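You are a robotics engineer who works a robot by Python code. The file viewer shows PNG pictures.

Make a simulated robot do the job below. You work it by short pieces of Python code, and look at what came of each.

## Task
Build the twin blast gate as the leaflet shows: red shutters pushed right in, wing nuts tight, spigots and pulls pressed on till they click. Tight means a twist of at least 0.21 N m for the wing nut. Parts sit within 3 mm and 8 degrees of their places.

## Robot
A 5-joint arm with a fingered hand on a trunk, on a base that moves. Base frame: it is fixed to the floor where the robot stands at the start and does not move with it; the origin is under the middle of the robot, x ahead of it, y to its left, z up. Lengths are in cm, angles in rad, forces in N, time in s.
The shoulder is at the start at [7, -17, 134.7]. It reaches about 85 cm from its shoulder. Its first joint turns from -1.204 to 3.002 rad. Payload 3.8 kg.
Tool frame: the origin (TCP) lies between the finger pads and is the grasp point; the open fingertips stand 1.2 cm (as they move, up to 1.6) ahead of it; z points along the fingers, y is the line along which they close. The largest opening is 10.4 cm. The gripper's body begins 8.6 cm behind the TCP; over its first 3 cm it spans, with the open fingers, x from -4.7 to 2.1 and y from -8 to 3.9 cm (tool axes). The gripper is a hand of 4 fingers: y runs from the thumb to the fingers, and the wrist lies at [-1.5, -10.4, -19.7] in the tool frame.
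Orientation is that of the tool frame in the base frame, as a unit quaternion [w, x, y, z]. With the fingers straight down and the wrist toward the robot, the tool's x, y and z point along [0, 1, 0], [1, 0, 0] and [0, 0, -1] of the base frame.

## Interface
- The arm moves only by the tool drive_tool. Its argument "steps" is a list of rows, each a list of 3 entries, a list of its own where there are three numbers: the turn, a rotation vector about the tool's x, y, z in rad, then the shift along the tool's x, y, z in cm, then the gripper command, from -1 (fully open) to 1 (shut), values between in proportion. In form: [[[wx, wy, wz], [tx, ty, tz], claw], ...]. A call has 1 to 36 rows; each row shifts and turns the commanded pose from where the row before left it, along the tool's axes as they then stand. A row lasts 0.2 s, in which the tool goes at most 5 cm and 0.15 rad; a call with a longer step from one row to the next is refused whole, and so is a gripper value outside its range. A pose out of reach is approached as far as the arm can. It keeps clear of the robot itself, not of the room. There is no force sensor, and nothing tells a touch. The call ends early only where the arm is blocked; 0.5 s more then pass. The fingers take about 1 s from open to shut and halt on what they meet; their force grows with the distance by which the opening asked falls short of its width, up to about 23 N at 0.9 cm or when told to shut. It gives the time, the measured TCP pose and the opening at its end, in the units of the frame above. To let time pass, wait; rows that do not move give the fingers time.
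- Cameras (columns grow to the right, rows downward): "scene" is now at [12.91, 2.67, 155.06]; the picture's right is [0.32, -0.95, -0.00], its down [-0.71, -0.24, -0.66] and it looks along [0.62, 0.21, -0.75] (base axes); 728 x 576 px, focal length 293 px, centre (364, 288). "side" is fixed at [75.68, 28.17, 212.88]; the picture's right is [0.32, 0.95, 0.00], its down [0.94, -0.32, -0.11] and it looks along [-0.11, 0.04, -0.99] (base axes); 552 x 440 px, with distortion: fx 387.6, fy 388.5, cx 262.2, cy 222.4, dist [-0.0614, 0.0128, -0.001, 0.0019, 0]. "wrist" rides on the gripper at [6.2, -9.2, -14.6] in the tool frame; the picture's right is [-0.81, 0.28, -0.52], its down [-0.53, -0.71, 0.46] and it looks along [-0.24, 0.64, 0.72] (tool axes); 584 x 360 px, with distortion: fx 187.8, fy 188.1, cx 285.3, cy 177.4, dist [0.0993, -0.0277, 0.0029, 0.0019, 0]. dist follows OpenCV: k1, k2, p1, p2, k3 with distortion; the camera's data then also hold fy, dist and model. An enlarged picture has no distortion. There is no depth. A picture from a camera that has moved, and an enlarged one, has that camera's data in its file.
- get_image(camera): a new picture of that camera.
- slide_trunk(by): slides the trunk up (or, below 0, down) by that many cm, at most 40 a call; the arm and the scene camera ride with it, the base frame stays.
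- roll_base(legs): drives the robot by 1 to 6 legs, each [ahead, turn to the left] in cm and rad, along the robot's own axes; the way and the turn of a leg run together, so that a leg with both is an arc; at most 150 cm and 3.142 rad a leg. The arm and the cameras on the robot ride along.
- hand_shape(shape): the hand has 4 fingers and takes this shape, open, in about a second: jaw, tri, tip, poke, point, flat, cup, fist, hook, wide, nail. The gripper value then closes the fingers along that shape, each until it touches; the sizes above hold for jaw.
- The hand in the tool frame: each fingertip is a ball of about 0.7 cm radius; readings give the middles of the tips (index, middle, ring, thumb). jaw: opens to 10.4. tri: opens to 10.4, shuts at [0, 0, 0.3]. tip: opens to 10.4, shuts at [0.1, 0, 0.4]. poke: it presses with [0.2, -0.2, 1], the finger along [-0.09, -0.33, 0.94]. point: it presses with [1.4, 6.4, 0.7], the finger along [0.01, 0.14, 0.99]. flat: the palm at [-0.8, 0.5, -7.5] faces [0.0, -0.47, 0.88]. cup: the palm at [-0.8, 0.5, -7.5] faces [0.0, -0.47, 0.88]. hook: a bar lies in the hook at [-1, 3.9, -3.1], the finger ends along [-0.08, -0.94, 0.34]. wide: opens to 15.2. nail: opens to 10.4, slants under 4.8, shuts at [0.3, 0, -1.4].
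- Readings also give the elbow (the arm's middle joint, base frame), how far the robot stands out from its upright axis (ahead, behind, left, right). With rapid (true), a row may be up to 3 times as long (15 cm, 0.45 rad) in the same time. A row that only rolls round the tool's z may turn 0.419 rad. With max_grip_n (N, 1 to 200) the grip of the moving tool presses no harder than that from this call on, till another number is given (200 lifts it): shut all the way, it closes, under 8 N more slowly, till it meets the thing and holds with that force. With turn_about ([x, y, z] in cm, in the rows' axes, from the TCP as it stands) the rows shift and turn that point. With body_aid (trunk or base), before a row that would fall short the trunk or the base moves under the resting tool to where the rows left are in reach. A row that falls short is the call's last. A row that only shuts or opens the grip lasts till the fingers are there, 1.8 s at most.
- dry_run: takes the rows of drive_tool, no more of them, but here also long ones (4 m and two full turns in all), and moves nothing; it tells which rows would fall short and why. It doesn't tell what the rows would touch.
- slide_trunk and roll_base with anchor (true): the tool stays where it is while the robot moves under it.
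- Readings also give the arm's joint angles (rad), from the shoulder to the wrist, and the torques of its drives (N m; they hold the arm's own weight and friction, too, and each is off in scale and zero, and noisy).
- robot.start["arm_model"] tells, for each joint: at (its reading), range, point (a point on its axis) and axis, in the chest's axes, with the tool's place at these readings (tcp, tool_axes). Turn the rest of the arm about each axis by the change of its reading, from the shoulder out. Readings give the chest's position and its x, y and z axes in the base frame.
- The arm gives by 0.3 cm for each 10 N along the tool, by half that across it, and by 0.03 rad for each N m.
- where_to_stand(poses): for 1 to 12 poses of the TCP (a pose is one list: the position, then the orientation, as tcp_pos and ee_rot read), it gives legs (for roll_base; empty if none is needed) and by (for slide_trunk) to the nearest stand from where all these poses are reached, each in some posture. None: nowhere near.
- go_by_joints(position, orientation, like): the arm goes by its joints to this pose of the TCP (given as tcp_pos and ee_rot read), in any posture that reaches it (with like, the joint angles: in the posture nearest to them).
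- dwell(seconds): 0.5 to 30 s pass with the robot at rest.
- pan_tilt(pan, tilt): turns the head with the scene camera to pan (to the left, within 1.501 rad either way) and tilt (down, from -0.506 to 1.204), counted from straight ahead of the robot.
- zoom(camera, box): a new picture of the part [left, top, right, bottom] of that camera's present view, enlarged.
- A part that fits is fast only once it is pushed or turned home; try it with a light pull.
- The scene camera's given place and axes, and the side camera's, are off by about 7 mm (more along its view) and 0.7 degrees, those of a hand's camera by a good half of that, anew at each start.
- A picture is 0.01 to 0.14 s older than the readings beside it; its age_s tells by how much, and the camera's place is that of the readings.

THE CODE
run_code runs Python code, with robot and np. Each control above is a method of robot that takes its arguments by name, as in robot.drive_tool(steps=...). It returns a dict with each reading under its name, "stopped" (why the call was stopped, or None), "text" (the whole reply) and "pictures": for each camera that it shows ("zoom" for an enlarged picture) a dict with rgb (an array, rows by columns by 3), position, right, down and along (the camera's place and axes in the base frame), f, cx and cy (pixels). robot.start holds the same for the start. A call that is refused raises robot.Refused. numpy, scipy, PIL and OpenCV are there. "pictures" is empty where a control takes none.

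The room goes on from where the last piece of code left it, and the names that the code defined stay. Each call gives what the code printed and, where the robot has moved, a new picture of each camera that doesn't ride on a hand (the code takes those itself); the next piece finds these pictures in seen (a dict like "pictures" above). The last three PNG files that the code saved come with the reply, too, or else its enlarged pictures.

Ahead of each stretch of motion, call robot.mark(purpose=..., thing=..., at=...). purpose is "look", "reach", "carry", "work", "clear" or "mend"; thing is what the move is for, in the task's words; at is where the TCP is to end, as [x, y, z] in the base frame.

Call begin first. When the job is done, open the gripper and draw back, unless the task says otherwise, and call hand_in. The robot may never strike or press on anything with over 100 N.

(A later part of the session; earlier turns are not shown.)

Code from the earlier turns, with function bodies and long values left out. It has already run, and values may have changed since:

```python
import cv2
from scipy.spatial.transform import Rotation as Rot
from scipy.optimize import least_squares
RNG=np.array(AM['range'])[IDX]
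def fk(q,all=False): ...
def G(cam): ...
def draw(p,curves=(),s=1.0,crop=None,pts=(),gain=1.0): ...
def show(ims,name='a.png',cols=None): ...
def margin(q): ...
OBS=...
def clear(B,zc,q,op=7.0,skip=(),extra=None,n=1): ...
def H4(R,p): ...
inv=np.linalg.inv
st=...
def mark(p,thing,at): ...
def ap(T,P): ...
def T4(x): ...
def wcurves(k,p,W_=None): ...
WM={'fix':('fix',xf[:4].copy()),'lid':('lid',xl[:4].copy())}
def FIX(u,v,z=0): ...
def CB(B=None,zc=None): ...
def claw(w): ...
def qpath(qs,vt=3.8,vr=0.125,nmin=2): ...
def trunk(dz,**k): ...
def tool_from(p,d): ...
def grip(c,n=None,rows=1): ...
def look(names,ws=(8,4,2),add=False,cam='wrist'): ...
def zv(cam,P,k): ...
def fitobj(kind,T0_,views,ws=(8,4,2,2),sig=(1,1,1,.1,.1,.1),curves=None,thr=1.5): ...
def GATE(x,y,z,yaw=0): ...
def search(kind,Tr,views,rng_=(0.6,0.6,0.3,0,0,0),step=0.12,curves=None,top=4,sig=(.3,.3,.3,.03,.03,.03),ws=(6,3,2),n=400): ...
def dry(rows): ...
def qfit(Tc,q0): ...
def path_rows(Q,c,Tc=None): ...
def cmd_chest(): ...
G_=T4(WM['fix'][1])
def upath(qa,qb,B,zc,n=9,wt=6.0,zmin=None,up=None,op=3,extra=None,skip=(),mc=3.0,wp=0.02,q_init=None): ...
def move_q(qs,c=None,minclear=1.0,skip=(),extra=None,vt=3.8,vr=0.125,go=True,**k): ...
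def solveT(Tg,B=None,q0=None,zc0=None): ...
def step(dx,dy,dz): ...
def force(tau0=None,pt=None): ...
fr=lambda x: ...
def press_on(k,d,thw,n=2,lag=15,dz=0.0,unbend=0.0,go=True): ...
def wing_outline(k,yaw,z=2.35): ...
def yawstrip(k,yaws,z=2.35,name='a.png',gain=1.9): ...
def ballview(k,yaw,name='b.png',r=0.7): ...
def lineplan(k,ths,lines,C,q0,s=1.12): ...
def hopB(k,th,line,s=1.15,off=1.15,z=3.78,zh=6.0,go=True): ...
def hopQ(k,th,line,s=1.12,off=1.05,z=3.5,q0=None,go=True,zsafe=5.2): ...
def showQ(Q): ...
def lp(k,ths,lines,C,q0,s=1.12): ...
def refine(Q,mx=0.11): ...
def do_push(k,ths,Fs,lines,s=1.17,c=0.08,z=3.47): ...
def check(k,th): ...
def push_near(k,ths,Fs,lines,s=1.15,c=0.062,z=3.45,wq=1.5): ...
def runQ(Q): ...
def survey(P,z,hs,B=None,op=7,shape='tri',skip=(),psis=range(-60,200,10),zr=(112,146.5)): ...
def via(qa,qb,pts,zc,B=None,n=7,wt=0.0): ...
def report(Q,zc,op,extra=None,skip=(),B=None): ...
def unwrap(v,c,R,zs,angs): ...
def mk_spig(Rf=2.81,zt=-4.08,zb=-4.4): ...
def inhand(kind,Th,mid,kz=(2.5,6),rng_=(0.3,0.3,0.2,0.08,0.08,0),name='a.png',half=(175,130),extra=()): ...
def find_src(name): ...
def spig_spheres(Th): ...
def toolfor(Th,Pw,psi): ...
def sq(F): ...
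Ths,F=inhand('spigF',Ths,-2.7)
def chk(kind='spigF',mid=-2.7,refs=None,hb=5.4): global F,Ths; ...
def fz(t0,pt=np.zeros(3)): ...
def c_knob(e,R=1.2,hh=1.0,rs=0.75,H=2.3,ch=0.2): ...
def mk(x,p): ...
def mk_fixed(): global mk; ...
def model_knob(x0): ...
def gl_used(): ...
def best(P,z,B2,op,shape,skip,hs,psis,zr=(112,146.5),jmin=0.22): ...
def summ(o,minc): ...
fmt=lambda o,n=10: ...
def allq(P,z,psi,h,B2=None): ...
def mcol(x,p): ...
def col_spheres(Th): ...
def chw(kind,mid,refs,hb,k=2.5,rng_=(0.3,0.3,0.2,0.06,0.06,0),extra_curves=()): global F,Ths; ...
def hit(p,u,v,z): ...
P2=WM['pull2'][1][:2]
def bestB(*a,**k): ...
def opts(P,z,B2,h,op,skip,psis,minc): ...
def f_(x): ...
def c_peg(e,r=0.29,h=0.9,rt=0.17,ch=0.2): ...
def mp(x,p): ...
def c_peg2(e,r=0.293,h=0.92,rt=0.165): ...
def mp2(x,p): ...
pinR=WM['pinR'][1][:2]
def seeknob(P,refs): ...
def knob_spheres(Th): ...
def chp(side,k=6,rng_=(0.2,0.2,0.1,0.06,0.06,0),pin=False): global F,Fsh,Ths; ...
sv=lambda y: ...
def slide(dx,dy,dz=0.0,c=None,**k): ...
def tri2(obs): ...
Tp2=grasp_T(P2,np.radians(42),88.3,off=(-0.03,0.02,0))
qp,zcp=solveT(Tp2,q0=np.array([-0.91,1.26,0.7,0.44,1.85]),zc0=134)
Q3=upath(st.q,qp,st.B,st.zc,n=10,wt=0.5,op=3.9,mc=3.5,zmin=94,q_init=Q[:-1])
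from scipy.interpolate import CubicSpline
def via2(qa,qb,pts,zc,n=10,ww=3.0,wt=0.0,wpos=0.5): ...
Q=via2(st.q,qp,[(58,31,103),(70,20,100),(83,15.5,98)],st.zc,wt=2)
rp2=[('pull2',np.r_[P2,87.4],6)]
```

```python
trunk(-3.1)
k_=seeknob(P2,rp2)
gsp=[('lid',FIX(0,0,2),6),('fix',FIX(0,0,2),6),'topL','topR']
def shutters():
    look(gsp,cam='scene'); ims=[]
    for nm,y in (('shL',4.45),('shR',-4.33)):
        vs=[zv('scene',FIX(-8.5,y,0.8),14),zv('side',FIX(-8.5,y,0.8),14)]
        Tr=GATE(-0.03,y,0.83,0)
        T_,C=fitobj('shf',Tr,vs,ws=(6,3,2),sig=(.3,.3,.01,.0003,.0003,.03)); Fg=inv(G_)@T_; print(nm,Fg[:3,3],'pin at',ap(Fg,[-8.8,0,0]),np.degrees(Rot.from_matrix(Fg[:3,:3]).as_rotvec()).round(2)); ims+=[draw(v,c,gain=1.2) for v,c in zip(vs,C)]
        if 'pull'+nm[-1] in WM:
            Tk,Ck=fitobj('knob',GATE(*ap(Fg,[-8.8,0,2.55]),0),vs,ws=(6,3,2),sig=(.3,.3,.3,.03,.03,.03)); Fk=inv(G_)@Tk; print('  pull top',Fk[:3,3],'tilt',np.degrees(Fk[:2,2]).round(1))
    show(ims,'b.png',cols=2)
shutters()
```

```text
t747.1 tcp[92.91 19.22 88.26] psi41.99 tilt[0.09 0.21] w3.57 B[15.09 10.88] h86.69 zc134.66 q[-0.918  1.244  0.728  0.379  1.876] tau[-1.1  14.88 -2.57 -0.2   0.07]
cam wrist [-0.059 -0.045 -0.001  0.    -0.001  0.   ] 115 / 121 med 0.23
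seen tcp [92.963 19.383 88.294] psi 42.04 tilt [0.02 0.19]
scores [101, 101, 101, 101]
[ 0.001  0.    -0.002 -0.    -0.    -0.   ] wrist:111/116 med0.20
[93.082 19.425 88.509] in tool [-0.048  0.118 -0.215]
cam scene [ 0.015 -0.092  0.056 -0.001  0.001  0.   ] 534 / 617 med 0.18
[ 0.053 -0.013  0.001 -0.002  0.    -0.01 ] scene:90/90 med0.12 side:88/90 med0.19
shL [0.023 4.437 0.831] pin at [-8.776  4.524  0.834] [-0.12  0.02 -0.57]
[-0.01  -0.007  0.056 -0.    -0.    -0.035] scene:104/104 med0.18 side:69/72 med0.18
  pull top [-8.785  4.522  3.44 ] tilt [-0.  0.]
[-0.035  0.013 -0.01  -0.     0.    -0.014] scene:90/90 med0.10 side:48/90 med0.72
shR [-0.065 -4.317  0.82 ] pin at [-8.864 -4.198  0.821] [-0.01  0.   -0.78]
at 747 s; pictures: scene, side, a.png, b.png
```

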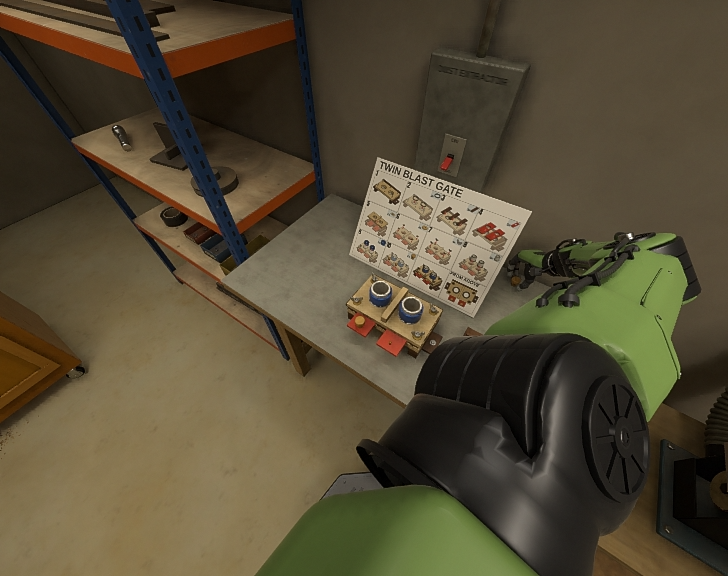

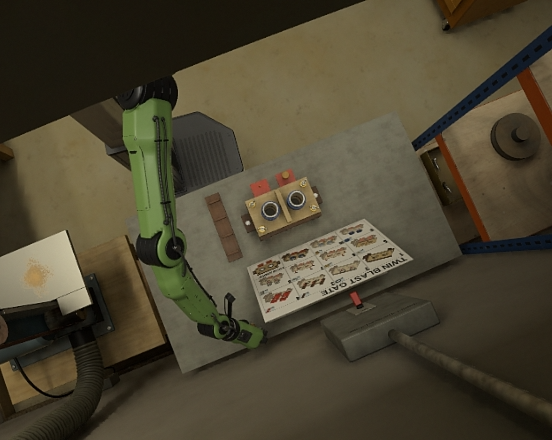

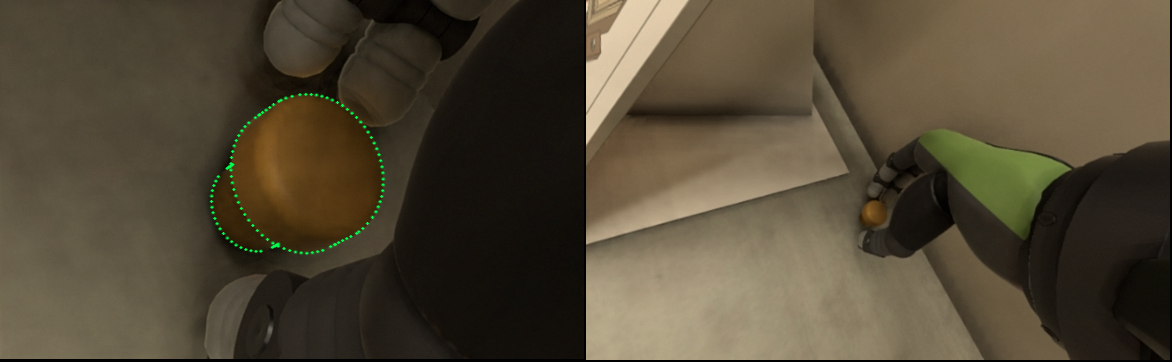

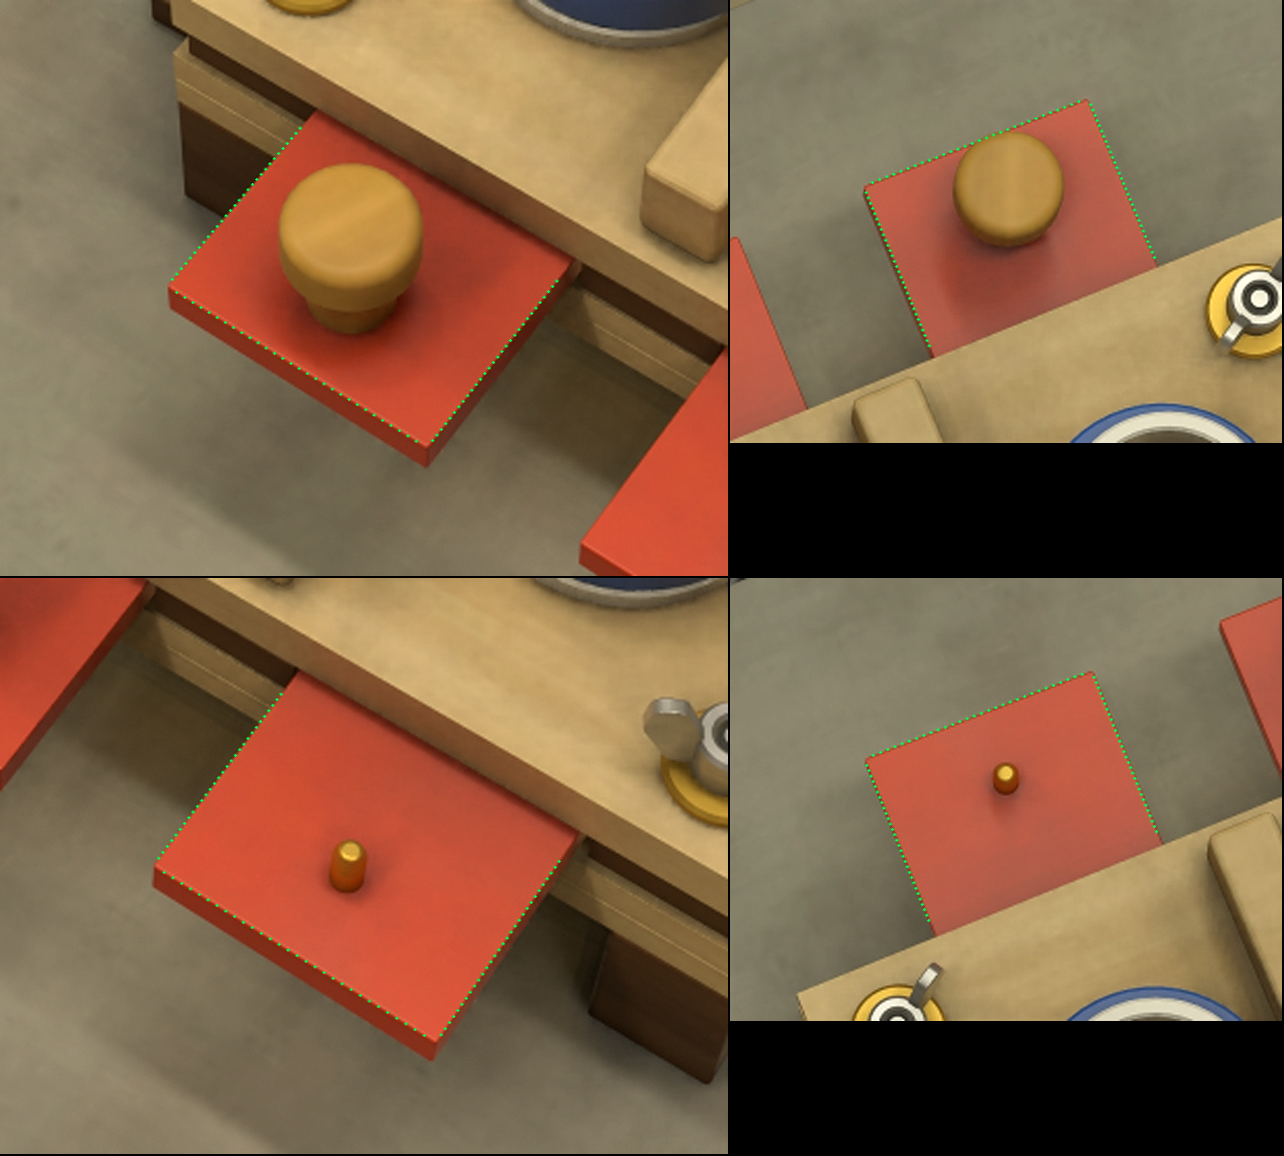

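```python
WM['shL']=('shf',np.r_[FIX(0.023,4.437,0.831),0.065-0.010]); WM['pullL']=('knob',np.r_[FIX(-8.785,4.522,3.44),0])
WM['shR']=('shf',np.r_[FIX(-0.065,-4.317,0.82),0.065-0.0136])
grip(1,7,rows=5)
st.wr=G('wrist'); st.Tv=tool_from(st.wr,st.d)
Tr=st.Tv@H4(np.diag([1,-1,-1.]),[-0.12,-0.15,-0.21]); v=zv('wrist',ap(Tr,[0,0,-1.2]),6)
T_,C=search('knob',Tr,[v],(0.2,0.2,0.1,0.08,0.08,0)); Ths=inv(st.Tv)@T_; print('in tool',Ths[:3,3],'tilt',np.degrees(T_[:2,2]).round(1),T_[:3,3])
show([cv2.resize(draw(v,C[0],gain=1.8),None,fx=1.6,fy=1.6),cv2.resize(draw(v,gain=1.8),None,fx=1.6,fy=1.6)])
OBS.pop('pull2',None); WM.pop('pull2',None); exs=knob_spheres(Ths)
TgP=toolfor(Ths,np.r_[pinR,WM['pinR'][1][2]+2.6],93); qP,zcP=solveT(TgP,q0=np.array([-0.94,1.16,2.11,-0.5,1.11]),zc0=142.3); print(qP,zcP,margin(qP),clear(st.B,zcP,qP,3.6,('table','fix','legR','pinR','shR'),None,n=3))
for zt in (147,148.3):
  for pts in ([(83,15.5,99),(70,19,99),(58,28,99.5)],[(83,15.5,98),(70,19,97),(57,27,98.5)]):
    Q=via2(st.q,qP,pts,zt,wt=4); report(Q,zt,2.2,extra=exs); print(Q[:,0].round(2),Q[:,1].round(2))
```

```text
t749.1 tcp[92.92 19.24 88.21] psi41.99 tilt[0.09 0.21] w1.67 B[15.13 10.89] h86.69 zc134.66 q[-0.916  1.243  0.73   0.379  1.876] tau[-1.12 15.2  -3.23 -0.08  0.09]
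tips [[0.78, 1.63, 0.33], [-0.95, 1.59, 0.41], [-2.49, -0.56, -6.29], [0.06, -1.76, 0.32]]
scores [67, 67, 65, 65]
[ 0.002  0.005  0.007 -0.001 -0.001  0.   ] wrist:80/116 med0.26
in tool [-0.187  0.066 -0.234] tilt [ 0.4 -0.2] [93.141 19.312 88.483]
[-0.955  1.182  2.11  -0.468  1.093] 142.1234009115348 0.19677461512697236 [(1.9, 'handle'), (2.5, 'colR'), (2.5, 'spigR')]
[ 89.  17. 100.] psi 61 tilt 4 (3.8, 'leaf') | [85. 16. 99.] psi 79 tilt 5 (3.4, 'leaf') | [80. 16. 99.] psi 96 tilt 4 (4.1, 'leaf') | [76. 16. 99.] psi 108 tilt 6 (5.1, 'leaf') | [72. 18. 99.] psi 117 tilt 10 (7.4, 'leaf') | [68. 21. 99.] psi 123 tilt 14 (8.4, 'sander') | [64. 24. 98.] psi 125 tilt 17 (5.3, 'nutBR') | [60. 27. 98.] psi 125 tilt 15 (3.2, 'nutFR') | [57. 30. 97.] psi 120 tilt 10 (-0.6, 'nutFR') | [54. 33. 97.] psi 109 tilt 5 (0.7, 'nutFR') | [51. 36. 99.] psi 92 tilt 0 (3.8, 'pinR') | 
[-0.97 -1.01 -1.05 -1.07 -1.08 -1.08 -1.08 -1.08 -1.08 -1.04 -0.96] [1.23 1.21 1.2  1.19 1.19 1.2  1.22 1.26 1.29 1.26 1.18]
[89. 17. 99.] psi 59 tilt 4 (4.0, 'leaf') | [85. 16. 98.] psi 76 tilt 5 (3.5, 'leaf') | [80. 16. 97.] psi 92 tilt 4 (3.8, 'leaf') | [76. 17. 97.] psi 105 tilt 4 (4.5, 'leaf') | [72. 18. 97.] psi 113 tilt 8 (6.5, 'leaf') | [67. 20. 97.] psi 119 tilt 12 (6.9, 'rib4') | [63. 23. 97.] psi 121 tilt 14 (5.1, 'nutBR') | [59. 26. 96.] psi 120 tilt 14 (2.3, 'nutFR') | [56. 29. 96.] psi 116 tilt 10 (-0.1, 'nutFR') | [53. 33. 97.] psi 107 tilt 5 (0.9, 'nutFR') | [51. 36. 99.] psi 92 tilt 0 (3.8, 'pinR') | 
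[-0.96 -1.   -1.03 -1.06 -1.07 -1.08 -1.08 -1.08 -1.08 -1.04 -0.96] [1.22 1.2  1.18 1.17 1.17 1.17 1.18 1.2  1.23 1.23 1.18]
[ 89.  17. 100.] psi 59 tilt 4 (3.7, 'leaf') | [85. 16. 99.] psi 76 tilt 5 (3.4, 'leaf') | [81. 16. 99.] psi 91 tilt 4 (4.1, 'leaf') | [76. 16. 99.] psi 104 tilt 4 (5.1, 'leaf') | [72. 18. 99.] psi 114 tilt 8 (7.2, 'leaf') | [68. 21. 99.] psi 119 tilt 12 (8.4, 'sander') | [64. 24. 98.] psi 122 tilt 14 (5.2, 'nutBR') | [60. 27. 98.] psi 121 tilt 12 (3.2, 'nutFR') | [57. 30. 97.] psi 117 tilt 8 (-0.1, 'nutFR') | [54. 33. 98.] psi 107 tilt 3 (1.1, 'nutFR') | [ 51.  36. 100.] psi 92 tilt 0 (5.0, 'handle') | 
[-0.95 -0.99 -1.03 -1.06 -1.08 -1.08 -1.08 -1.08 -1.08 -1.03 -0.96] [1.21 1.19 1.17 1.17 1.17 1.18 1.2  1.23 1.26 1.24 1.18]
[ 89.  17. 100.] psi 57 tilt 3 (3.9, 'leaf') | [85. 16. 98.] psi 73 tilt 5 (3.5, 'leaf') | [81. 16. 97.] psi 87 tilt 4 (3.8, 'leaf') | [76. 17. 97.] psi 100 tilt 3 (4.5, 'leaf') | [72. 18. 97.] psi 109 tilt 5 (6.3, 'leaf') | [67. 20. 97.] psi 115 tilt 9 (6.7, 'rib4') | [63. 23. 97.] psi 117 tilt 11 (4.9, 'nutBR') | [59. 26. 96.] psi 117 tilt 11 (2.4, 'nutFR') | [56. 29. 97.] psi 113 tilt 7 (0.3, 'nutFR') | [53. 33. 98.] psi 105 tilt 3 (1.3, 'nutFR') | [ 51.  36. 100.] psi 92 tilt 0 (5.0, 'handle') | 
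[-0.95 -0.98 -1.01 -1.04 -1.07 -1.08 -1.08 -1.08 -1.08 -1.04 -0.96] [1.21 1.17 1.15 1.15 1.15 1.15 1.16 1.18 1.21 1.21 1.18]
at 749 s; pictures: scene, side, a.png
```

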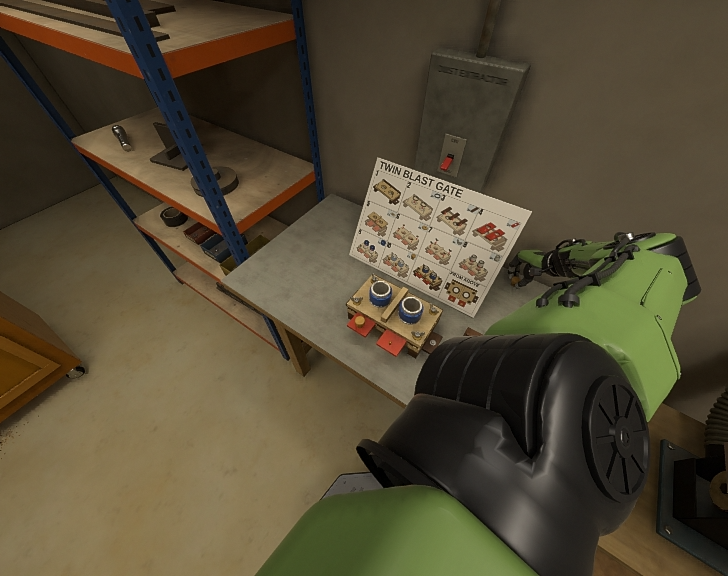

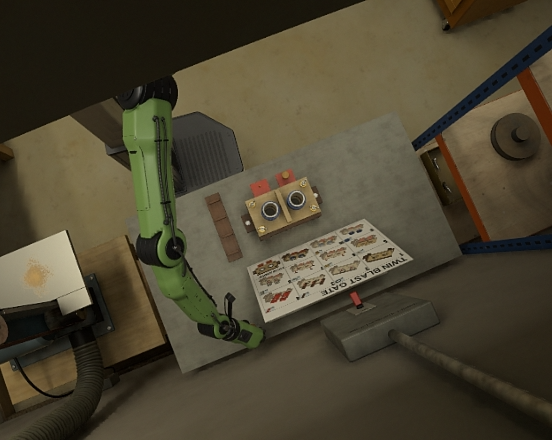

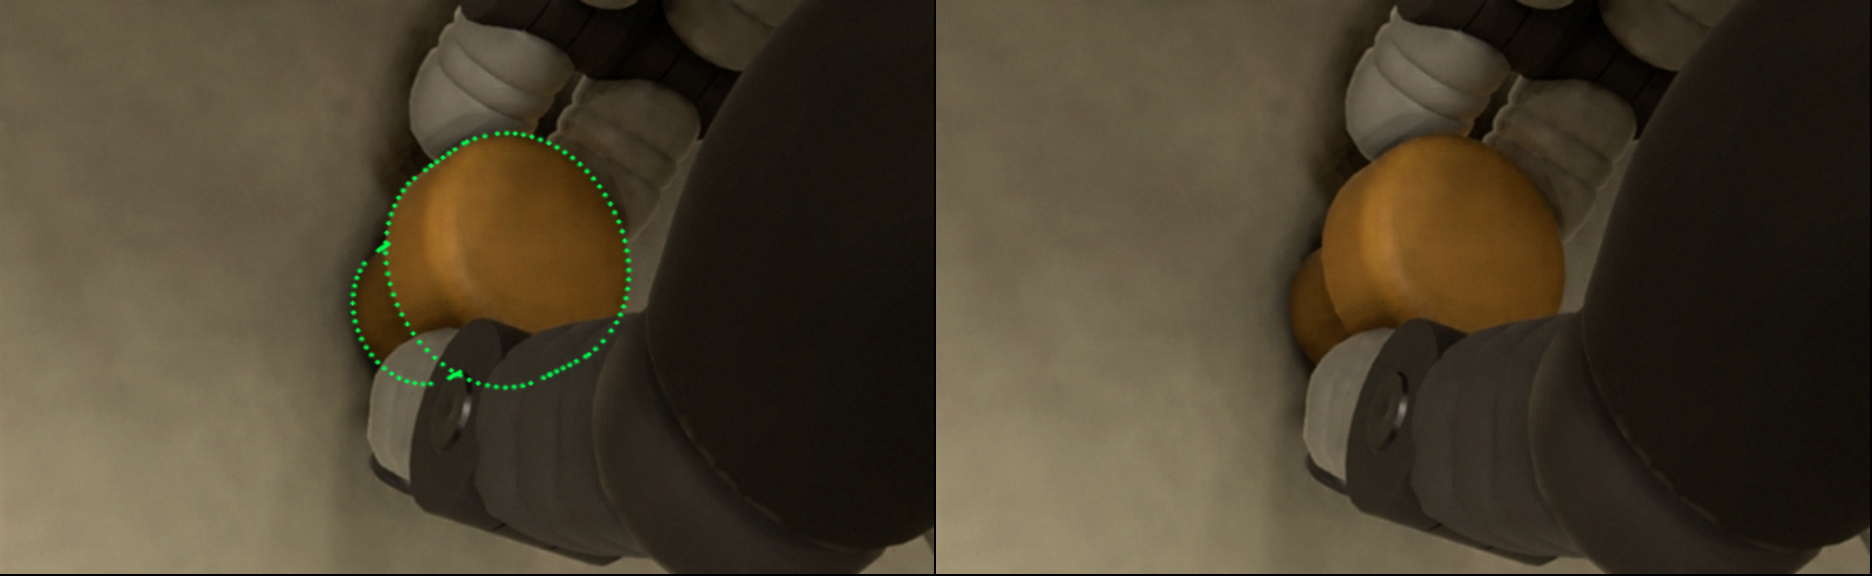

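```python
zt=148.2
for pts in ([(83,15.5,100),(70,20,101),(58,29,101.5)],[(83,15.5,99),(69,19,100),(55,27,100.5)]):
  for wt in (0,1.5):
    Q=via2(st.q,qP,pts,zt,wt=wt,wpos=1.2); report(Q,zt,2.2,extra=exs); print(Q[:,0].round(2),Q[:,1].round(2))
```

```text
[ 89.  17. 101.] psi 48 tilt 7 (4.7, 'leaf') | [ 85.  16. 100.] psi 55 tilt 14 (4.5, 'leaf') | [ 80.  16. 100.] psi 62 tilt 21 (4.2, 'leaf') | [ 76.  17. 100.] psi 69 tilt 27 (4.4, 'leaf') | [ 72.  19. 101.] psi 77 tilt 33 (5.6, 'leaf') | [ 68.  21. 101.] psi 84 tilt 36 (7.9, 'leaf') | [ 64.  24. 102.] psi 91 tilt 38 (7.0, 'nutBR') | [ 61.  27. 102.] psi 98 tilt 36 (5.7, 'spigR') | [ 57.  30. 101.] psi 102 tilt 29 (2.5, 'spigR') | [54. 33. 99.] psi 102 tilt 15 (2.1, 'nutFR') | [ 51.  36. 100.] psi 92 tilt 0 (4.9, 'handle') | 
[-0.97 -1.02 -1.04 -1.05 -1.05 -1.05 -1.06 -1.08 -1.08 -1.05 -0.96] [1.22 1.2  1.18 1.17 1.18 1.19 1.23 1.29 1.34 1.32 1.18]
[ 89.  17. 101.] psi 56 tilt 5 (4.0, 'leaf') | [ 85.  16. 100.] psi 69 tilt 9 (3.7, 'leaf') | [ 80.  16. 100.] psi 81 tilt 11 (4.1, 'leaf') | [ 76.  17. 100.] psi 92 tilt 15 (4.9, 'leaf') | [ 72.  19. 101.] psi 100 tilt 19 (6.5, 'leaf') | [ 68.  21. 101.] psi 107 tilt 23 (8.4, 'sander') | [ 64.  24. 102.] psi 111 tilt 26 (7.2, 'nutBR') | [ 61.  27. 102.] psi 114 tilt 26 (5.9, 'spigR') | [ 57.  30. 101.] psi 115 tilt 22 (2.7, 'spigR') | [54. 33. 99.] psi 109 tilt 12 (2.1, 'nutFR') | [ 51.  36. 100.] psi 92 tilt 0 (4.9, 'handle') | 
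[-0.98 -1.02 -1.05 -1.06 -1.06 -1.06 -1.07 -1.08 -1.08 -1.05 -0.96] [1.23 1.21 1.2  1.19 1.2  1.21 1.24 1.3  1.34 1.32 1.18]
[ 89.  17. 100.] psi 47 tilt 7 (5.0, 'leaf') | [85. 16. 99.] psi 52 tilt 14 (4.9, 'leaf') | [80. 16. 99.] psi 58 tilt 21 (4.5, 'leaf') | [76. 17. 99.] psi 65 tilt 28 (4.9, 'leaf') | [ 71.  18. 100.] psi 73 tilt 35 (6.3, 'leaf') | [ 67.  20. 100.] psi 79 tilt 40 (8.4, 'sander') | [ 62.  22. 101.] psi 85 tilt 43 (7.7, 'nutBR') | [ 58.  24. 101.] psi 91 tilt 41 (5.8, 'nutFR') | [ 55.  28. 100.] psi 97 tilt 34 (3.8, 'nutFR') | [52. 32. 99.] psi 99 tilt 18 (2.9, 'nutFR') | [ 51.  36. 100.] psi 92 tilt 0 (4.9, 'handle') | 
[-0.94 -0.96 -0.97 -0.98 -0.99 -1.   -1.03 -1.07 -1.08 -1.06 -0.96] [1.2  1.15 1.12 1.1  1.09 1.09 1.1  1.15 1.22 1.25 1.18]
[ 89.  17. 100.] psi 55 tilt 4 (4.2, 'leaf') | [85. 16. 99.] psi 67 tilt 8 (3.9, 'leaf') | [80. 16. 99.] psi 79 tilt 11 (4.3, 'leaf') | [76. 17. 99.] psi 90 tilt 14 (5.2, 'leaf') | [ 71.  18. 100.] psi 98 tilt 20 (6.9, 'leaf') | [ 67.  20. 100.] psi 103 tilt 25 (8.4, 'sander') | [ 62.  22. 101.] psi 106 tilt 29 (8.3, 'nutBR') | [ 58.  24. 101.] psi 108 tilt 31 (6.0, 'nutFR') | [ 55.  28. 100.] psi 109 tilt 27 (3.9, 'nutFR') | [52. 32. 99.] psi 106 tilt 15 (2.9, 'nutFR') | [ 51.  36. 100.] psi 92 tilt 0 (4.9, 'handle') | 
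[-0.96 -0.99 -1.01 -1.02 -1.03 -1.04 -1.06 -1.08 -1.08 -1.06 -0.96] [1.21 1.18 1.16 1.15 1.14 1.14 1.15 1.17 1.22 1.25 1.18]
at 749 s; pictures: none, as the robot has not moved
```

```python
print([clear(st.B,z_,st.q,2.2,('table','legR','wall'),exs) for z_ in (138,142,145,148.2)])
mark('carry','second wooden pull onto the right shutter pin',TgP[:3,3])
trunk(zt-st.zc)
Q=via2(st.q,qP,[(83,15.5,99),(69,19,100),(55,27,100.5)],st.zc,wt=1.5,wpos=1.2)
move_q(Q,1,extra=exs,op=2.2,vt=2.8,max_grip_n=12,minclear=1.5)
print(st.q-qP)
trunk(zcP+2.5-st.zc)
def chp(side,k=6,rng_=(0.2,0.2,0.1,0.06,0.06,0),pin=False):
    global Ths,F,Fsh
    y=4.5 if side=='L' else -4.2
    refs=[('shL',FIX(-8.8,4.5,0.8),2.5),('pullL',FIX(-8.8,4.5,2.5),5),('lid',FIX(-5,y,2.1),1.6),('fix',FIX(-5,y,0),1.6)]
    look(refs); Tr=st.Tv@Ths; v=zv('wrist',ap(Tr,[0,0,-2.0]),k)
    T,C=search('knob',Tr,[v],rng_); Ths=inv(st.Tv)@T; F=inv(G_)@T; cs=list(C[0])
    print('in tool',Ths[:3,3].round(2),'tilt',np.degrees(F[:2,2]).round(1),'top',F[:3,3],'bottom',ap(F,[0,0,-2.55]),'tips',st.tips[[0,1,3]].tolist()); force(pt=np.zeros(3))
    v2=zv('wrist',FIX(-8.8,y,0.8),3)
    Ts_,Cs=fitobj('shf',T4(WM['sh'+side][1]),[v2],ws=(6,3,2),sig=(.3,.3,.003,.001,.003,.01)); Fsh=inv(G_)@Ts_; print('shutter: pin at',ap(Fsh,[-8.8,0,0]))
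    if pin:
        Tp,Cp=fitobj('peg',T4(WM['pin'+side][1]),[v],ws=(8,4,2),sig=(.3,.3,.02,.002,.002,.002),thr=0.8); print('pin',(inv(G_)@Tp)[:3,3],'model',ap(inv(G_),WM['pin'+side][1][:3])); cs+=list(Cp[0])
    show([cv2.resize(draw(v,cs,gain=1.4),None,fx=1.6,fy=1.6),cv2.resize(draw(v2,Cs[0],gain=1.4),None,fx=1.6,fy=1.6)])
chp('R',pin=True)
```

```text
[(5.146113143580554, 'foot'), (6.412475104622982, 'leaf'), (5.904576745090561, 'leaf'), (5.225998870669352, 'leaf')]
t751.2 tcp[ 92.95  19.34 101.57] psi42.10 tilt[ 0.21 -0.09] w1.67 B[15.14 10.94] h86.69 zc148.33 q[-0.916  1.243  0.73   0.379  1.874] tau[-1.62 15.49 -3.43 -0.11  0.1 ]
dry: row 16, 20, 21, 22, 23, 24, 25, 26 (row 16: the arm can't take that pose from this posture; short by 0.9 cm an
dry: row 26, 28 (row 26: the arm can't take that pose from this posture; short by 0.9 cm and 0.07 rad; another post
dry: row 26, 28, 29, 30, 31, 32, 33 (row 26: the arm can't take that pose from this posture; short by 1.4 cm and 0.
dry: row 16, 18, 19, 20, 21, 22, 23, 24, 25 (row 16: the arm can't take that pose from this posture; short by 1.8 c
rows 25 off 0.03 share 1.5 clear 2.8 nutFR
Traceback (most recent call last):
  File "code430", line 5, in <module>
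    move_q(Q,1,extra=exs,op=2.2,vt=2.8,max_grip_n=12,minclear=1.5)
    ~~~~~~^^^^^^^^^^^^^^^^^^^^^^^^^^^^^^^^^^^^^^^^^^^^^^^^^^^^^^^^
Exception: would fall short: row 16, 18, 19, 20, 21, 22, 23, 24, 25 (row 16: the arm can't take that pose from this posture; short by 1.8 cm and 0.035 rad; another posture of the arm reaches the last pose; with body_aid the robot looks for a place from which the rows are in reach)
at 751 s; pictures: scene, side
```

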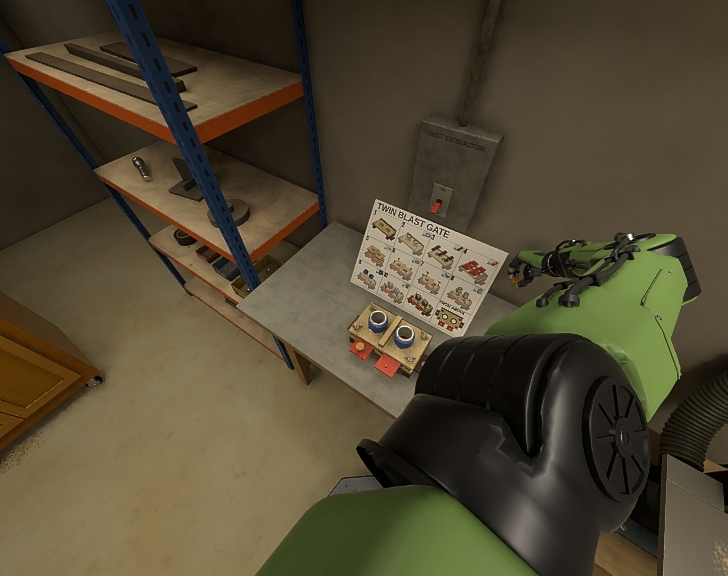

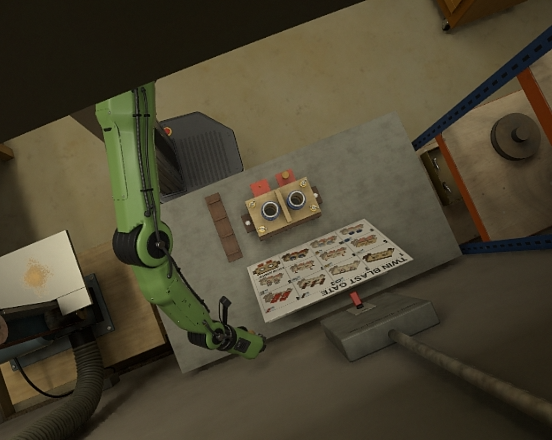

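```python
print(Q.round(2))
def trial(Q,vt=2.8,vr=0.125):
    Tc=cmd_chest(); qc,off=qfit(Tc,st.q); Tq=fk(qc); D=inv(Tq)@Tc
    part=lambda a:Tq@H4(Rot.from_rotvec(a*Rot.from_matrix(D[:3,:3]).as_rotvec()).as_matrix(),a*D[:3,3])
    Qp=qpath([qc]+list(Q),vt,vr); o=[]
    for a in (0.4,0,1):
        s=dry(path_rows(Qp,1,part(a))); o.append(s[:28] if s else 'ok')
    cl=min(clear(st.B,st.zc,q,2.2,('legR','legL'),exs) for q in Qp[3:])
    return len(Qp)-1,o,round(cl[0],1),cl[1]
cands={}
for i,pts in enumerate(([(83,15.5,100),(70,20,101),(58,29,101.5)],[(83,15.5,99),(69,19,100),(55,27,100.5)],[(83,15.5,99),(70,22,100),(58,31,103)])):
  for wt in (0,1.5,3):
    cands[i,wt]=via2(st.q,qP,pts,st.zc,wt=wt,wpos=1.2); print(i,wt,trial(cands[i,wt]))
```

```text
[[-0.96  1.21  0.73  0.56  1.69]
 [-0.99  1.18  0.74  0.72  1.52]
 [-1.01  1.15  0.77  0.87  1.37]
 [-1.02  1.14  0.83  1.01  1.24]
 [-1.03  1.14  0.91  1.1   1.15]
 [-1.04  1.14  1.03  1.14  1.1 ]
 [-1.06  1.14  1.17  1.11  1.07]
 [-1.08  1.17  1.33  0.98  1.08]
 [-1.08  1.22  1.54  0.71  1.1 ]
 [-1.06  1.25  1.81  0.21  1.1 ]
 [-0.96  1.18  2.11 -0.47  1.09]]
0 0 (24, ['row 16, 18, 19, 20, 21, 22, ', 'row 16, 18, 19, 20, 21, 22, ', 'row 16, 18, 19, 20, 21, 22, '], 1.9, 'spigR')
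0 1.5 (26, ['row 21, 23, 24, 25, 26 (row ', 'row 21, 23, 24, 25, 26 (row ', 'row 21, 23, 24, 25, 26 (row '], 1.9, 'nutFR')
0 3 (28, ['row 21, 23, 24, 25, 26, 27, ', 'row 21, 23, 24, 25, 26, 27, ', 'row 21, 24, 25, 26, 27 (row '], 1.9, 'nutFR')
1 0 (25, ['ok', 'ok', 'ok'], 2.8, 'spigR')
1 1.5 (26, ['row 17, 18, 19, 20, 21, 22, ', 'row 16, 19, 21, 22, 23, 24, ', 'row 17, 18, 19, 20, 21, 22, '], 2.8, 'nutFR')
1 3 (28, ['row 21, 24, 25, 26, 27 (row ', 'row 21, 24, 25, 26, 27 (row ', 'row 21, 24, 25, 26, 27 (row '], 2.7, 'nutFR')
2 0 (25, ['row 21, 25 (row 21: the arm ', 'row 21, 23, 24, 25 (row 21: ', 'row 21, 25 (row 21: the arm '], 2.2, 'spigR')
2 1.5 (26, ['row 21, 23, 24, 25, 26 (row ', 'row 21, 23, 24, 25, 26 (row ', 'row 21, 23, 24, 25, 26 (row '], 2.1, 'spigR')
2 3 (28, ['row 21, 24, 25, 26, 27 (row ', 'row 21, 24, 25, 26, 27 (row ', 'row 21, 24, 25, 26, 27 (row '], 2.0, 'spigR')
at 751 s; pictures: scene, side
```

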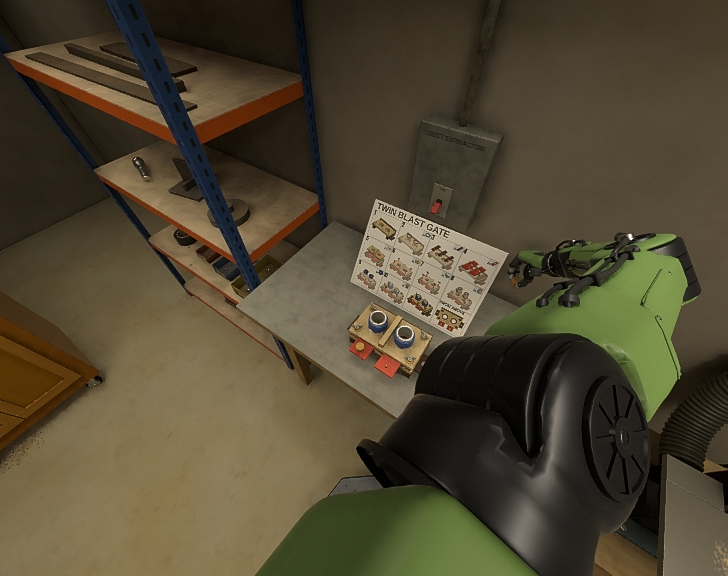

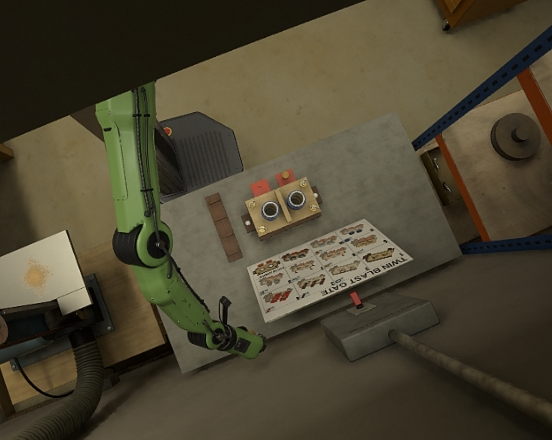

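```python
Q=cands[1,0]
move_q(Q,1,extra=exs,op=2.2,vt=2.8,max_grip_n=12,minclear=1.5)
print(st.q-qP)
def chp(side,k=6,rng_=(0.2,0.2,0.1,0.06,0.06,0),pin=False):
    global Ths,F,Fsh
    y=4.5 if side=='L' else -4.2
    refs=[('shL',FIX(-8.8,4.5,0.8),2.5),('pullL',FIX(-8.8,4.5,2.5),5),('lid',FIX(-5,y,2.1),1.6),('fix',FIX(-5,y,0),1.6)]
    look(refs); Tr=st.Tv@Ths; v=zv('wrist',ap(Tr,[0,0,-2.0]),k)
    T,C=search('knob',Tr,[v],rng_); Ths=inv(st.Tv)@T; F=inv(G_)@T; cs=list(C[0])
    print('in tool',Ths[:3,3].round(2),'tilt',np.degrees(F[:2,2]).round(1),'top',F[:3,3],'bottom',ap(F,[0,0,-2.55]),'tips',st.tips[[0,1,3]].tolist()); force(pt=np.zeros(3))
    v2=zv('wrist',FIX(-8.8,y,0.8),3)
    Ts_,Cs=fitobj('shf',T4(WM['sh'+side][1]),[v2],ws=(6,3,2),sig=(.3,.3,.003,.001,.003,.01)); Fsh=inv(G_)@Ts_; print('shutter: pin at',ap(Fsh,[-8.8,0,0]))
    if pin:
        Tp,Cp=fitobj('peg',T4(WM['pin'+side][1]),[v],ws=(8,4,2),sig=(.3,.3,.02,.002,.002,.002),thr=0.8); print('pin',(inv(G_)@Tp)[:3,3],'model',ap(inv(G_),WM['pin'+side][1][:3])); cs+=list(Cp[0])
    show([cv2.resize(draw(v,cs,gain=1.4),None,fx=1.6,fy=1.6),cv2.resize(draw(v2,Cs[0],gain=1.4),None,fx=1.6,fy=1.6)])
if np.abs(st.q-qP).max()<0.05:
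    trunk(zcP+2.5-st.zc)
    chp('R',pin=True)
```

```text
rows 25 off 0.03 share 0.4 clear 2.8 spigR
t756.8 tcp[ 51.13  35.85 100.17] psi93.44 tilt[-0.  0.] w1.66 B[15.1  10.91] h86.69 zc148.29 q[-0.96   1.192  2.108 -0.461  1.098] tau[0.12 8.53 2.87 0.32 0.12]
[-0.005  0.01  -0.002  0.007  0.005]
t757.9 tcp[51.27 35.85 96.47] psi93.44 tilt[-0.  0.] w1.67 B[14.99 10.92] h86.69 zc144.72 q[-0.958  1.189  2.107 -0.461  1.094] tau[-0.02  7.83  2.49  0.32  0.01]
cam wrist [ 0.01  -0.016  0.093  0.001 -0.     0.002] 253 / 391 med 0.46
seen tcp [51.144 35.996 96.557] psi 93.22 tilt [0.16 0.1 ]
scores [66, 66, 52, 51]
[-0.003 -0.005 -0.006  0.001 -0.    -0.004] wrist:76/116 med0.19
in tool [-0.11  0.11 -0.23] tilt [0.6 0.9] top [-9.035 -4.047  5.882] bottom [-9.062 -4.088  3.332] tips [[0.82, 1.51, 0.44], [-0.95, 1.59, 0.41], [0.0, -1.58, 0.28]]
   push: gate [-0.7  1.4 -3.9] tool [0.7 1.4 3.9] resid [-0.1 -0.2 -0.2  0.7 -1.3] sd [1.3 0.7 2.3]
[-0.215 -0.022 -0.    -0.    -0.002 -0.004] wrist:75/90 med0.06
shutter: pin at [-9.079 -4.183  0.803]
[-0.048  0.002  0.01  -0.001  0.001  0.   ] wrist:51/54 med0.15
pin [-8.917 -4.186  0.829] model [-8.869 -4.191  0.819]
at 758 s; pictures: scene, side, a.png
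```

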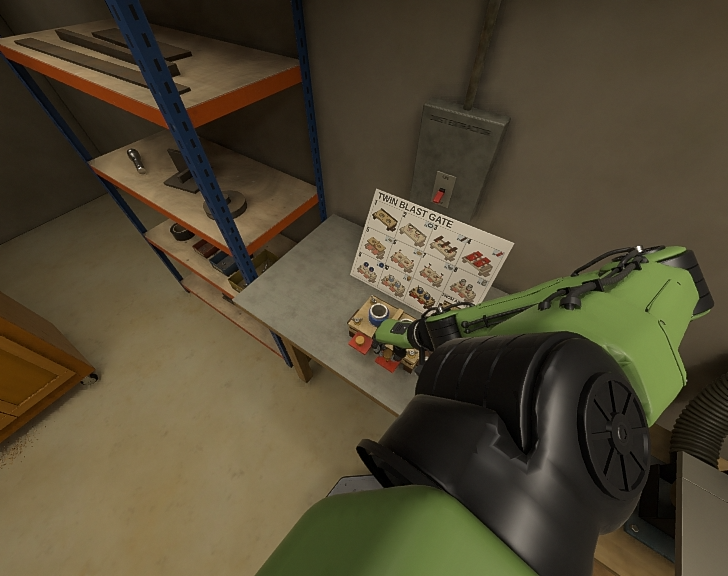

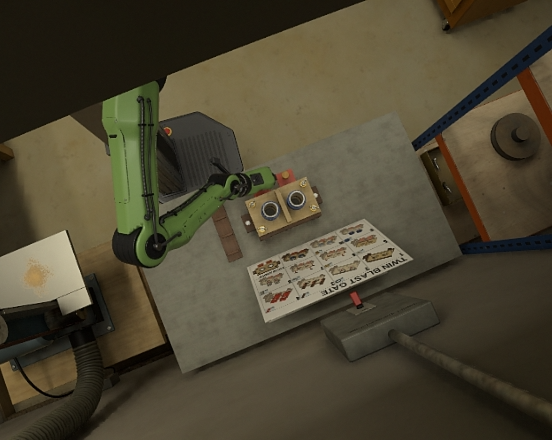

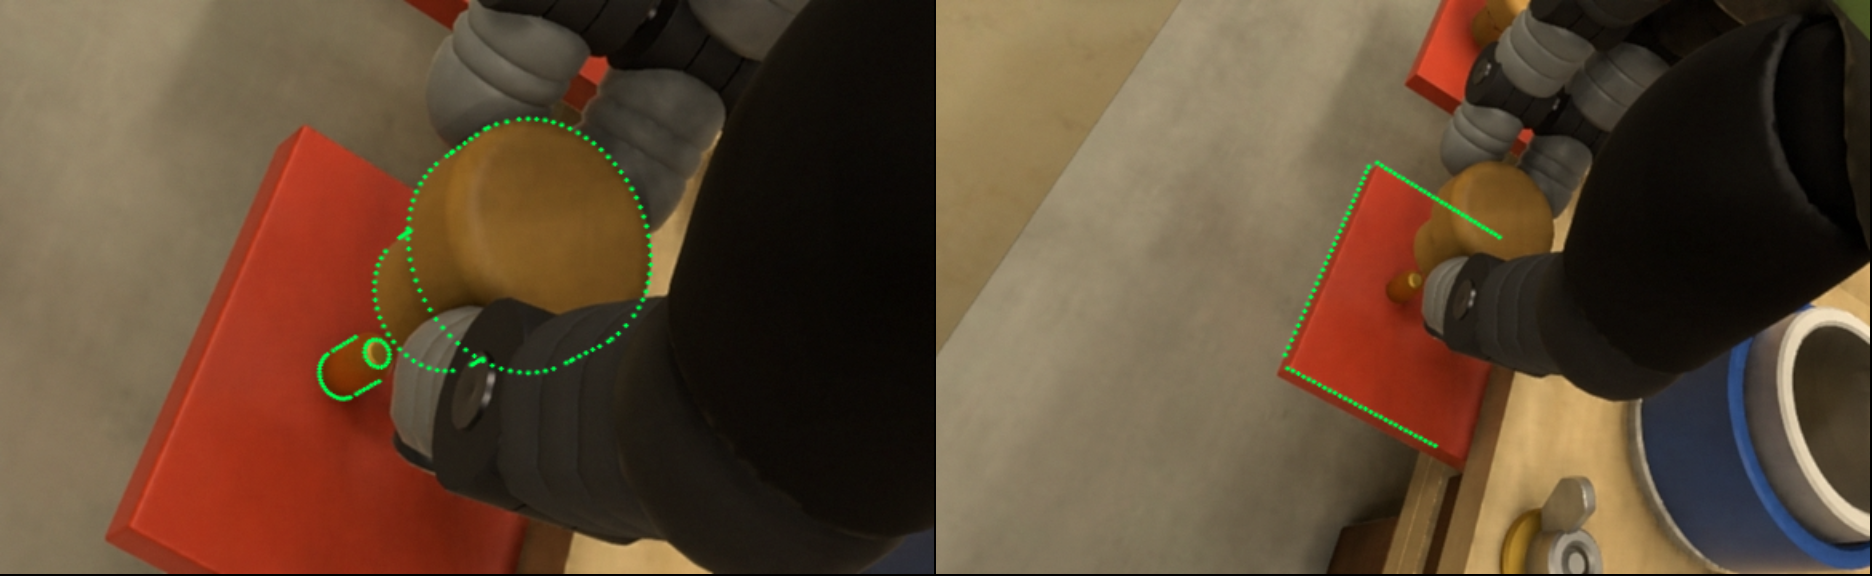

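```python
step(0.135,-0.09,-1.4)
def chp(side='R',k=6,rng_=(0.2,0.2,0.1,0.06,0.06,0)):
    global Ths,F,Fsh
    y=-4.2
    look([('lid',FIX(-5,-7,2.1),2.0),('topR',FIX(0,y,6),2.5),('fix',FIX(-5,-8,0),1.6)]); look(gsp2,cam='scene')
    Tr=st.Tv@Ths; vs=[zv('wrist',ap(Tr,[0,0,-2.0]),k),zv('scene',ap(Tr,[0,0,-2.0]),14)]
    T,C=search('knob',Tr,vs,rng_); Ths=inv(st.Tv)@T; F=inv(G_)@T
    print('in tool',Ths[:3,3].round(2),'tilt',np.degrees(F[:2,2]).round(1),'top',F[:3,3],'bottom',ap(F,[0,0,-2.55]),'tips',st.tips[[0,1,3]].tolist()); force(pt=np.zeros(3))
    Ts_,Cs=fitobj('shf',T4(WM['shR'][1]),vs[1:],ws=(4,3,2),sig=(.3,.3,.003,.001,.001,.01)); Fsh=inv(G_)@Ts_; print('shutter: pin at',ap(Fsh,[-8.8,0,0]))
    pc_=wcurves('pinR',vs[1]); pw_=wcurves('pinR',vs[0])
    show([cv2.resize(draw(vs[0],list(C[0])+list(pw_),gain=1.4),None,fx=1.6,fy=1.6),draw(vs[1],list(C[1])+list(Cs[0])+list(pc_),gain=1.4)])
gsp2=[('lid',FIX(-3,6,2),8),('fix',FIX(-3,6,2),8),'topL','pullL','shL']
chp()
```

```text
dq [-0.    -0.003 -0.007  0.007 -0.003] trunk -1.25 err (np.float64(0.0), array([-0., -0., -0.]))
t758.8 tcp[51.45 35.95 96.36] psi93.32 tilt[-0.  0.] w1.64 B[15.04 10.95] h86.69 zc144.72 q[-0.958  1.183  2.098 -0.45   1.089] tau[0.36 8.89 3.   0.21 0.1 ]
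t759.7 tcp[51.33 35.9  95.13] psi93.32 tilt[ 0.23 -0.11] w1.47 B[15.05 10.92] h86.69 zc143.27 q[-0.96   1.189  2.101 -0.456  1.096] tau[-0.06  8.61  3.26  0.19  0.05]
cam wrist [ 0.025 -0.076 -0.027 -0.    -0.     0.   ] 214 / 318 med 0.44
seen tcp [51.313 35.925 95.141] psi 93.32 tilt [ 0.09 -0.13]
cam scene [ 0.031 -0.072  0.081 -0.     0.     0.   ] 453 / 537 med 0.18
scores [106, 106, 105, 105]
[-0.002 -0.003 -0.003  0.001 -0.    -0.003] wrist:66/116 med0.45 scene:63/104 med0.75
in tool [-0.17  0.1  -0.14] tilt [0.1 1.6] top [-8.805 -4.142  4.378] bottom [-8.81  -4.211  1.829] tips [[0.78, 1.58, 0.38], [-0.89, 1.46, 0.44], [0.01, -1.75, 0.28]]
   push: gate [ 0.3 -1.5  2.4] tool [-0.3 -1.5 -2.4] resid [ 0.  -0.   0.2 -0.1 -0.2] sd [1.3 0.7 2.3]
[-0.094 -0.031  0.     0.     0.024  0.001] scene:65/90 med0.08
shutter: pin at [-8.956 -4.237  1.032]
at 760 s; pictures: scene, side, a.png
```

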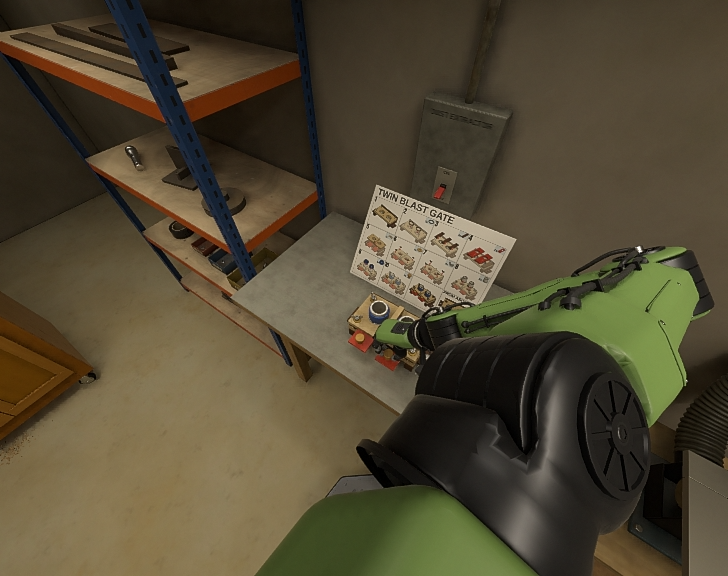

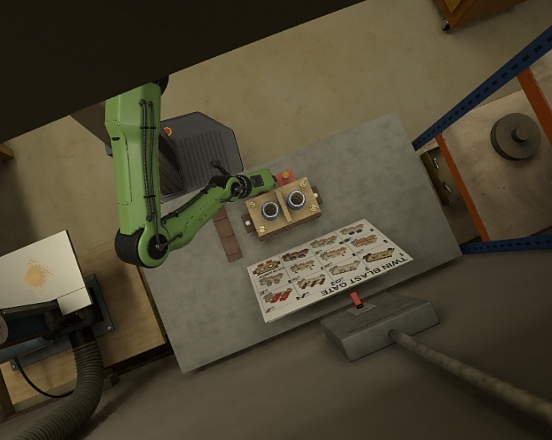

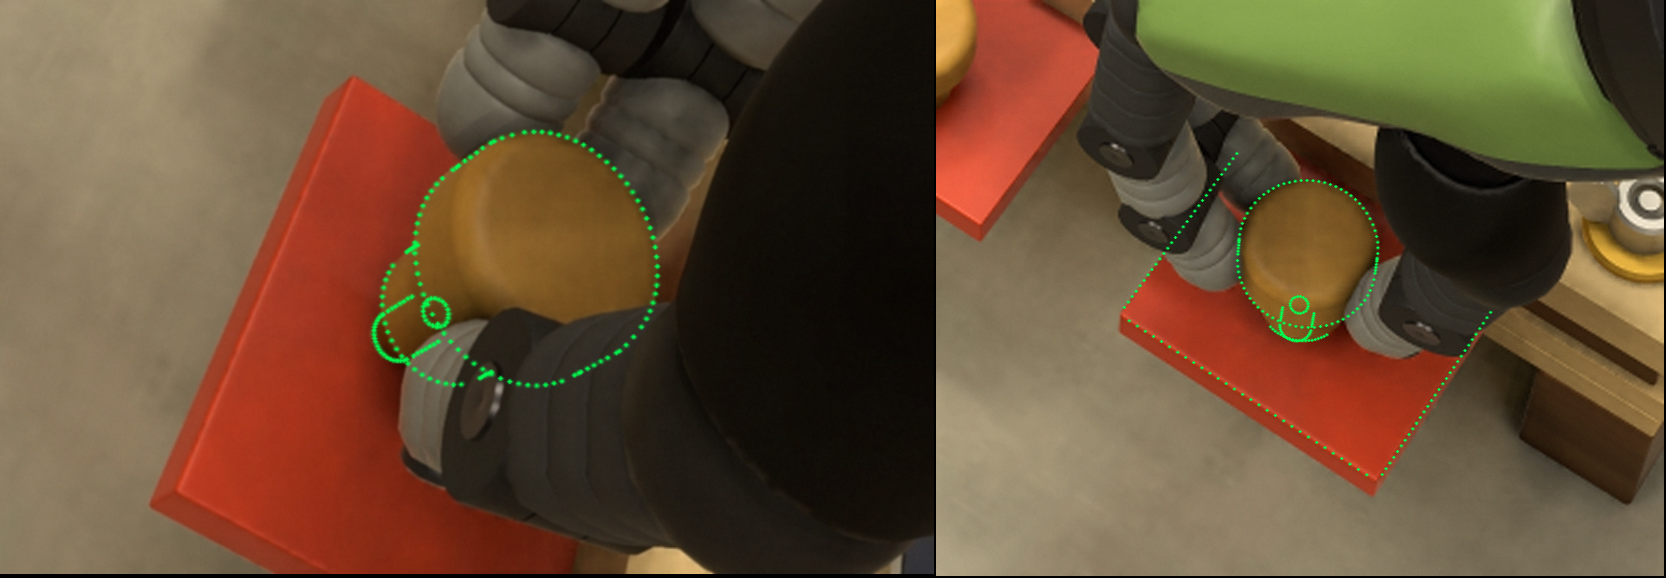

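```python
tau_a=st.tau.copy()
trunk(-0.72)
chp()
```

```text
t760.5 tcp[51.36 35.86 94.43] psi93.32 tilt[ 0.12 -0.23] w1.47 B[15.12 11.05] h86.69 zc142.65 q[-0.958  1.185  2.098 -0.452  1.091] tau[-0.31  8.31  2.6   0.27 -0.03]
cam wrist [-0.025 -0.046 -0.032 -0.001 -0.001 -0.001] 200 / 317 med 0.53
seen tcp [51.317 35.853 94.5  ] psi 93.33 tilt [ 0.2  -0.02]
cam scene [ 0.021 -0.075  0.05  -0.     0.     0.   ] 452 / 535 med 0.19
scores [112, 112, 112, 110]
[ 0.001  0.009  0.008 -0.002 -0.     0.003] wrist:63/116 med0.46 scene:70/104 med0.64
in tool [-0.16  0.08 -0.15] tilt [0.1 1.1] top [-8.815 -4.233  3.748] bottom [-8.821 -4.283  1.199] tips [[0.78, 1.58, 0.38], [-0.89, 1.46, 0.44], [0.01, -1.75, 0.28]]
   push: gate [-0.1 -0.1 -1.5] tool [ 0.1 -0.1  1.5] resid [-0.3  0.2 -0.2  1.  -1.9] sd [1.3 0.7 2.4]
[ 0.031  0.021 -0.     0.    -0.     0.011] scene:45/90 med0.15
shutter: pin at [-8.834 -4.272  0.817]
at 761 s; pictures: scene, side, a.png
```

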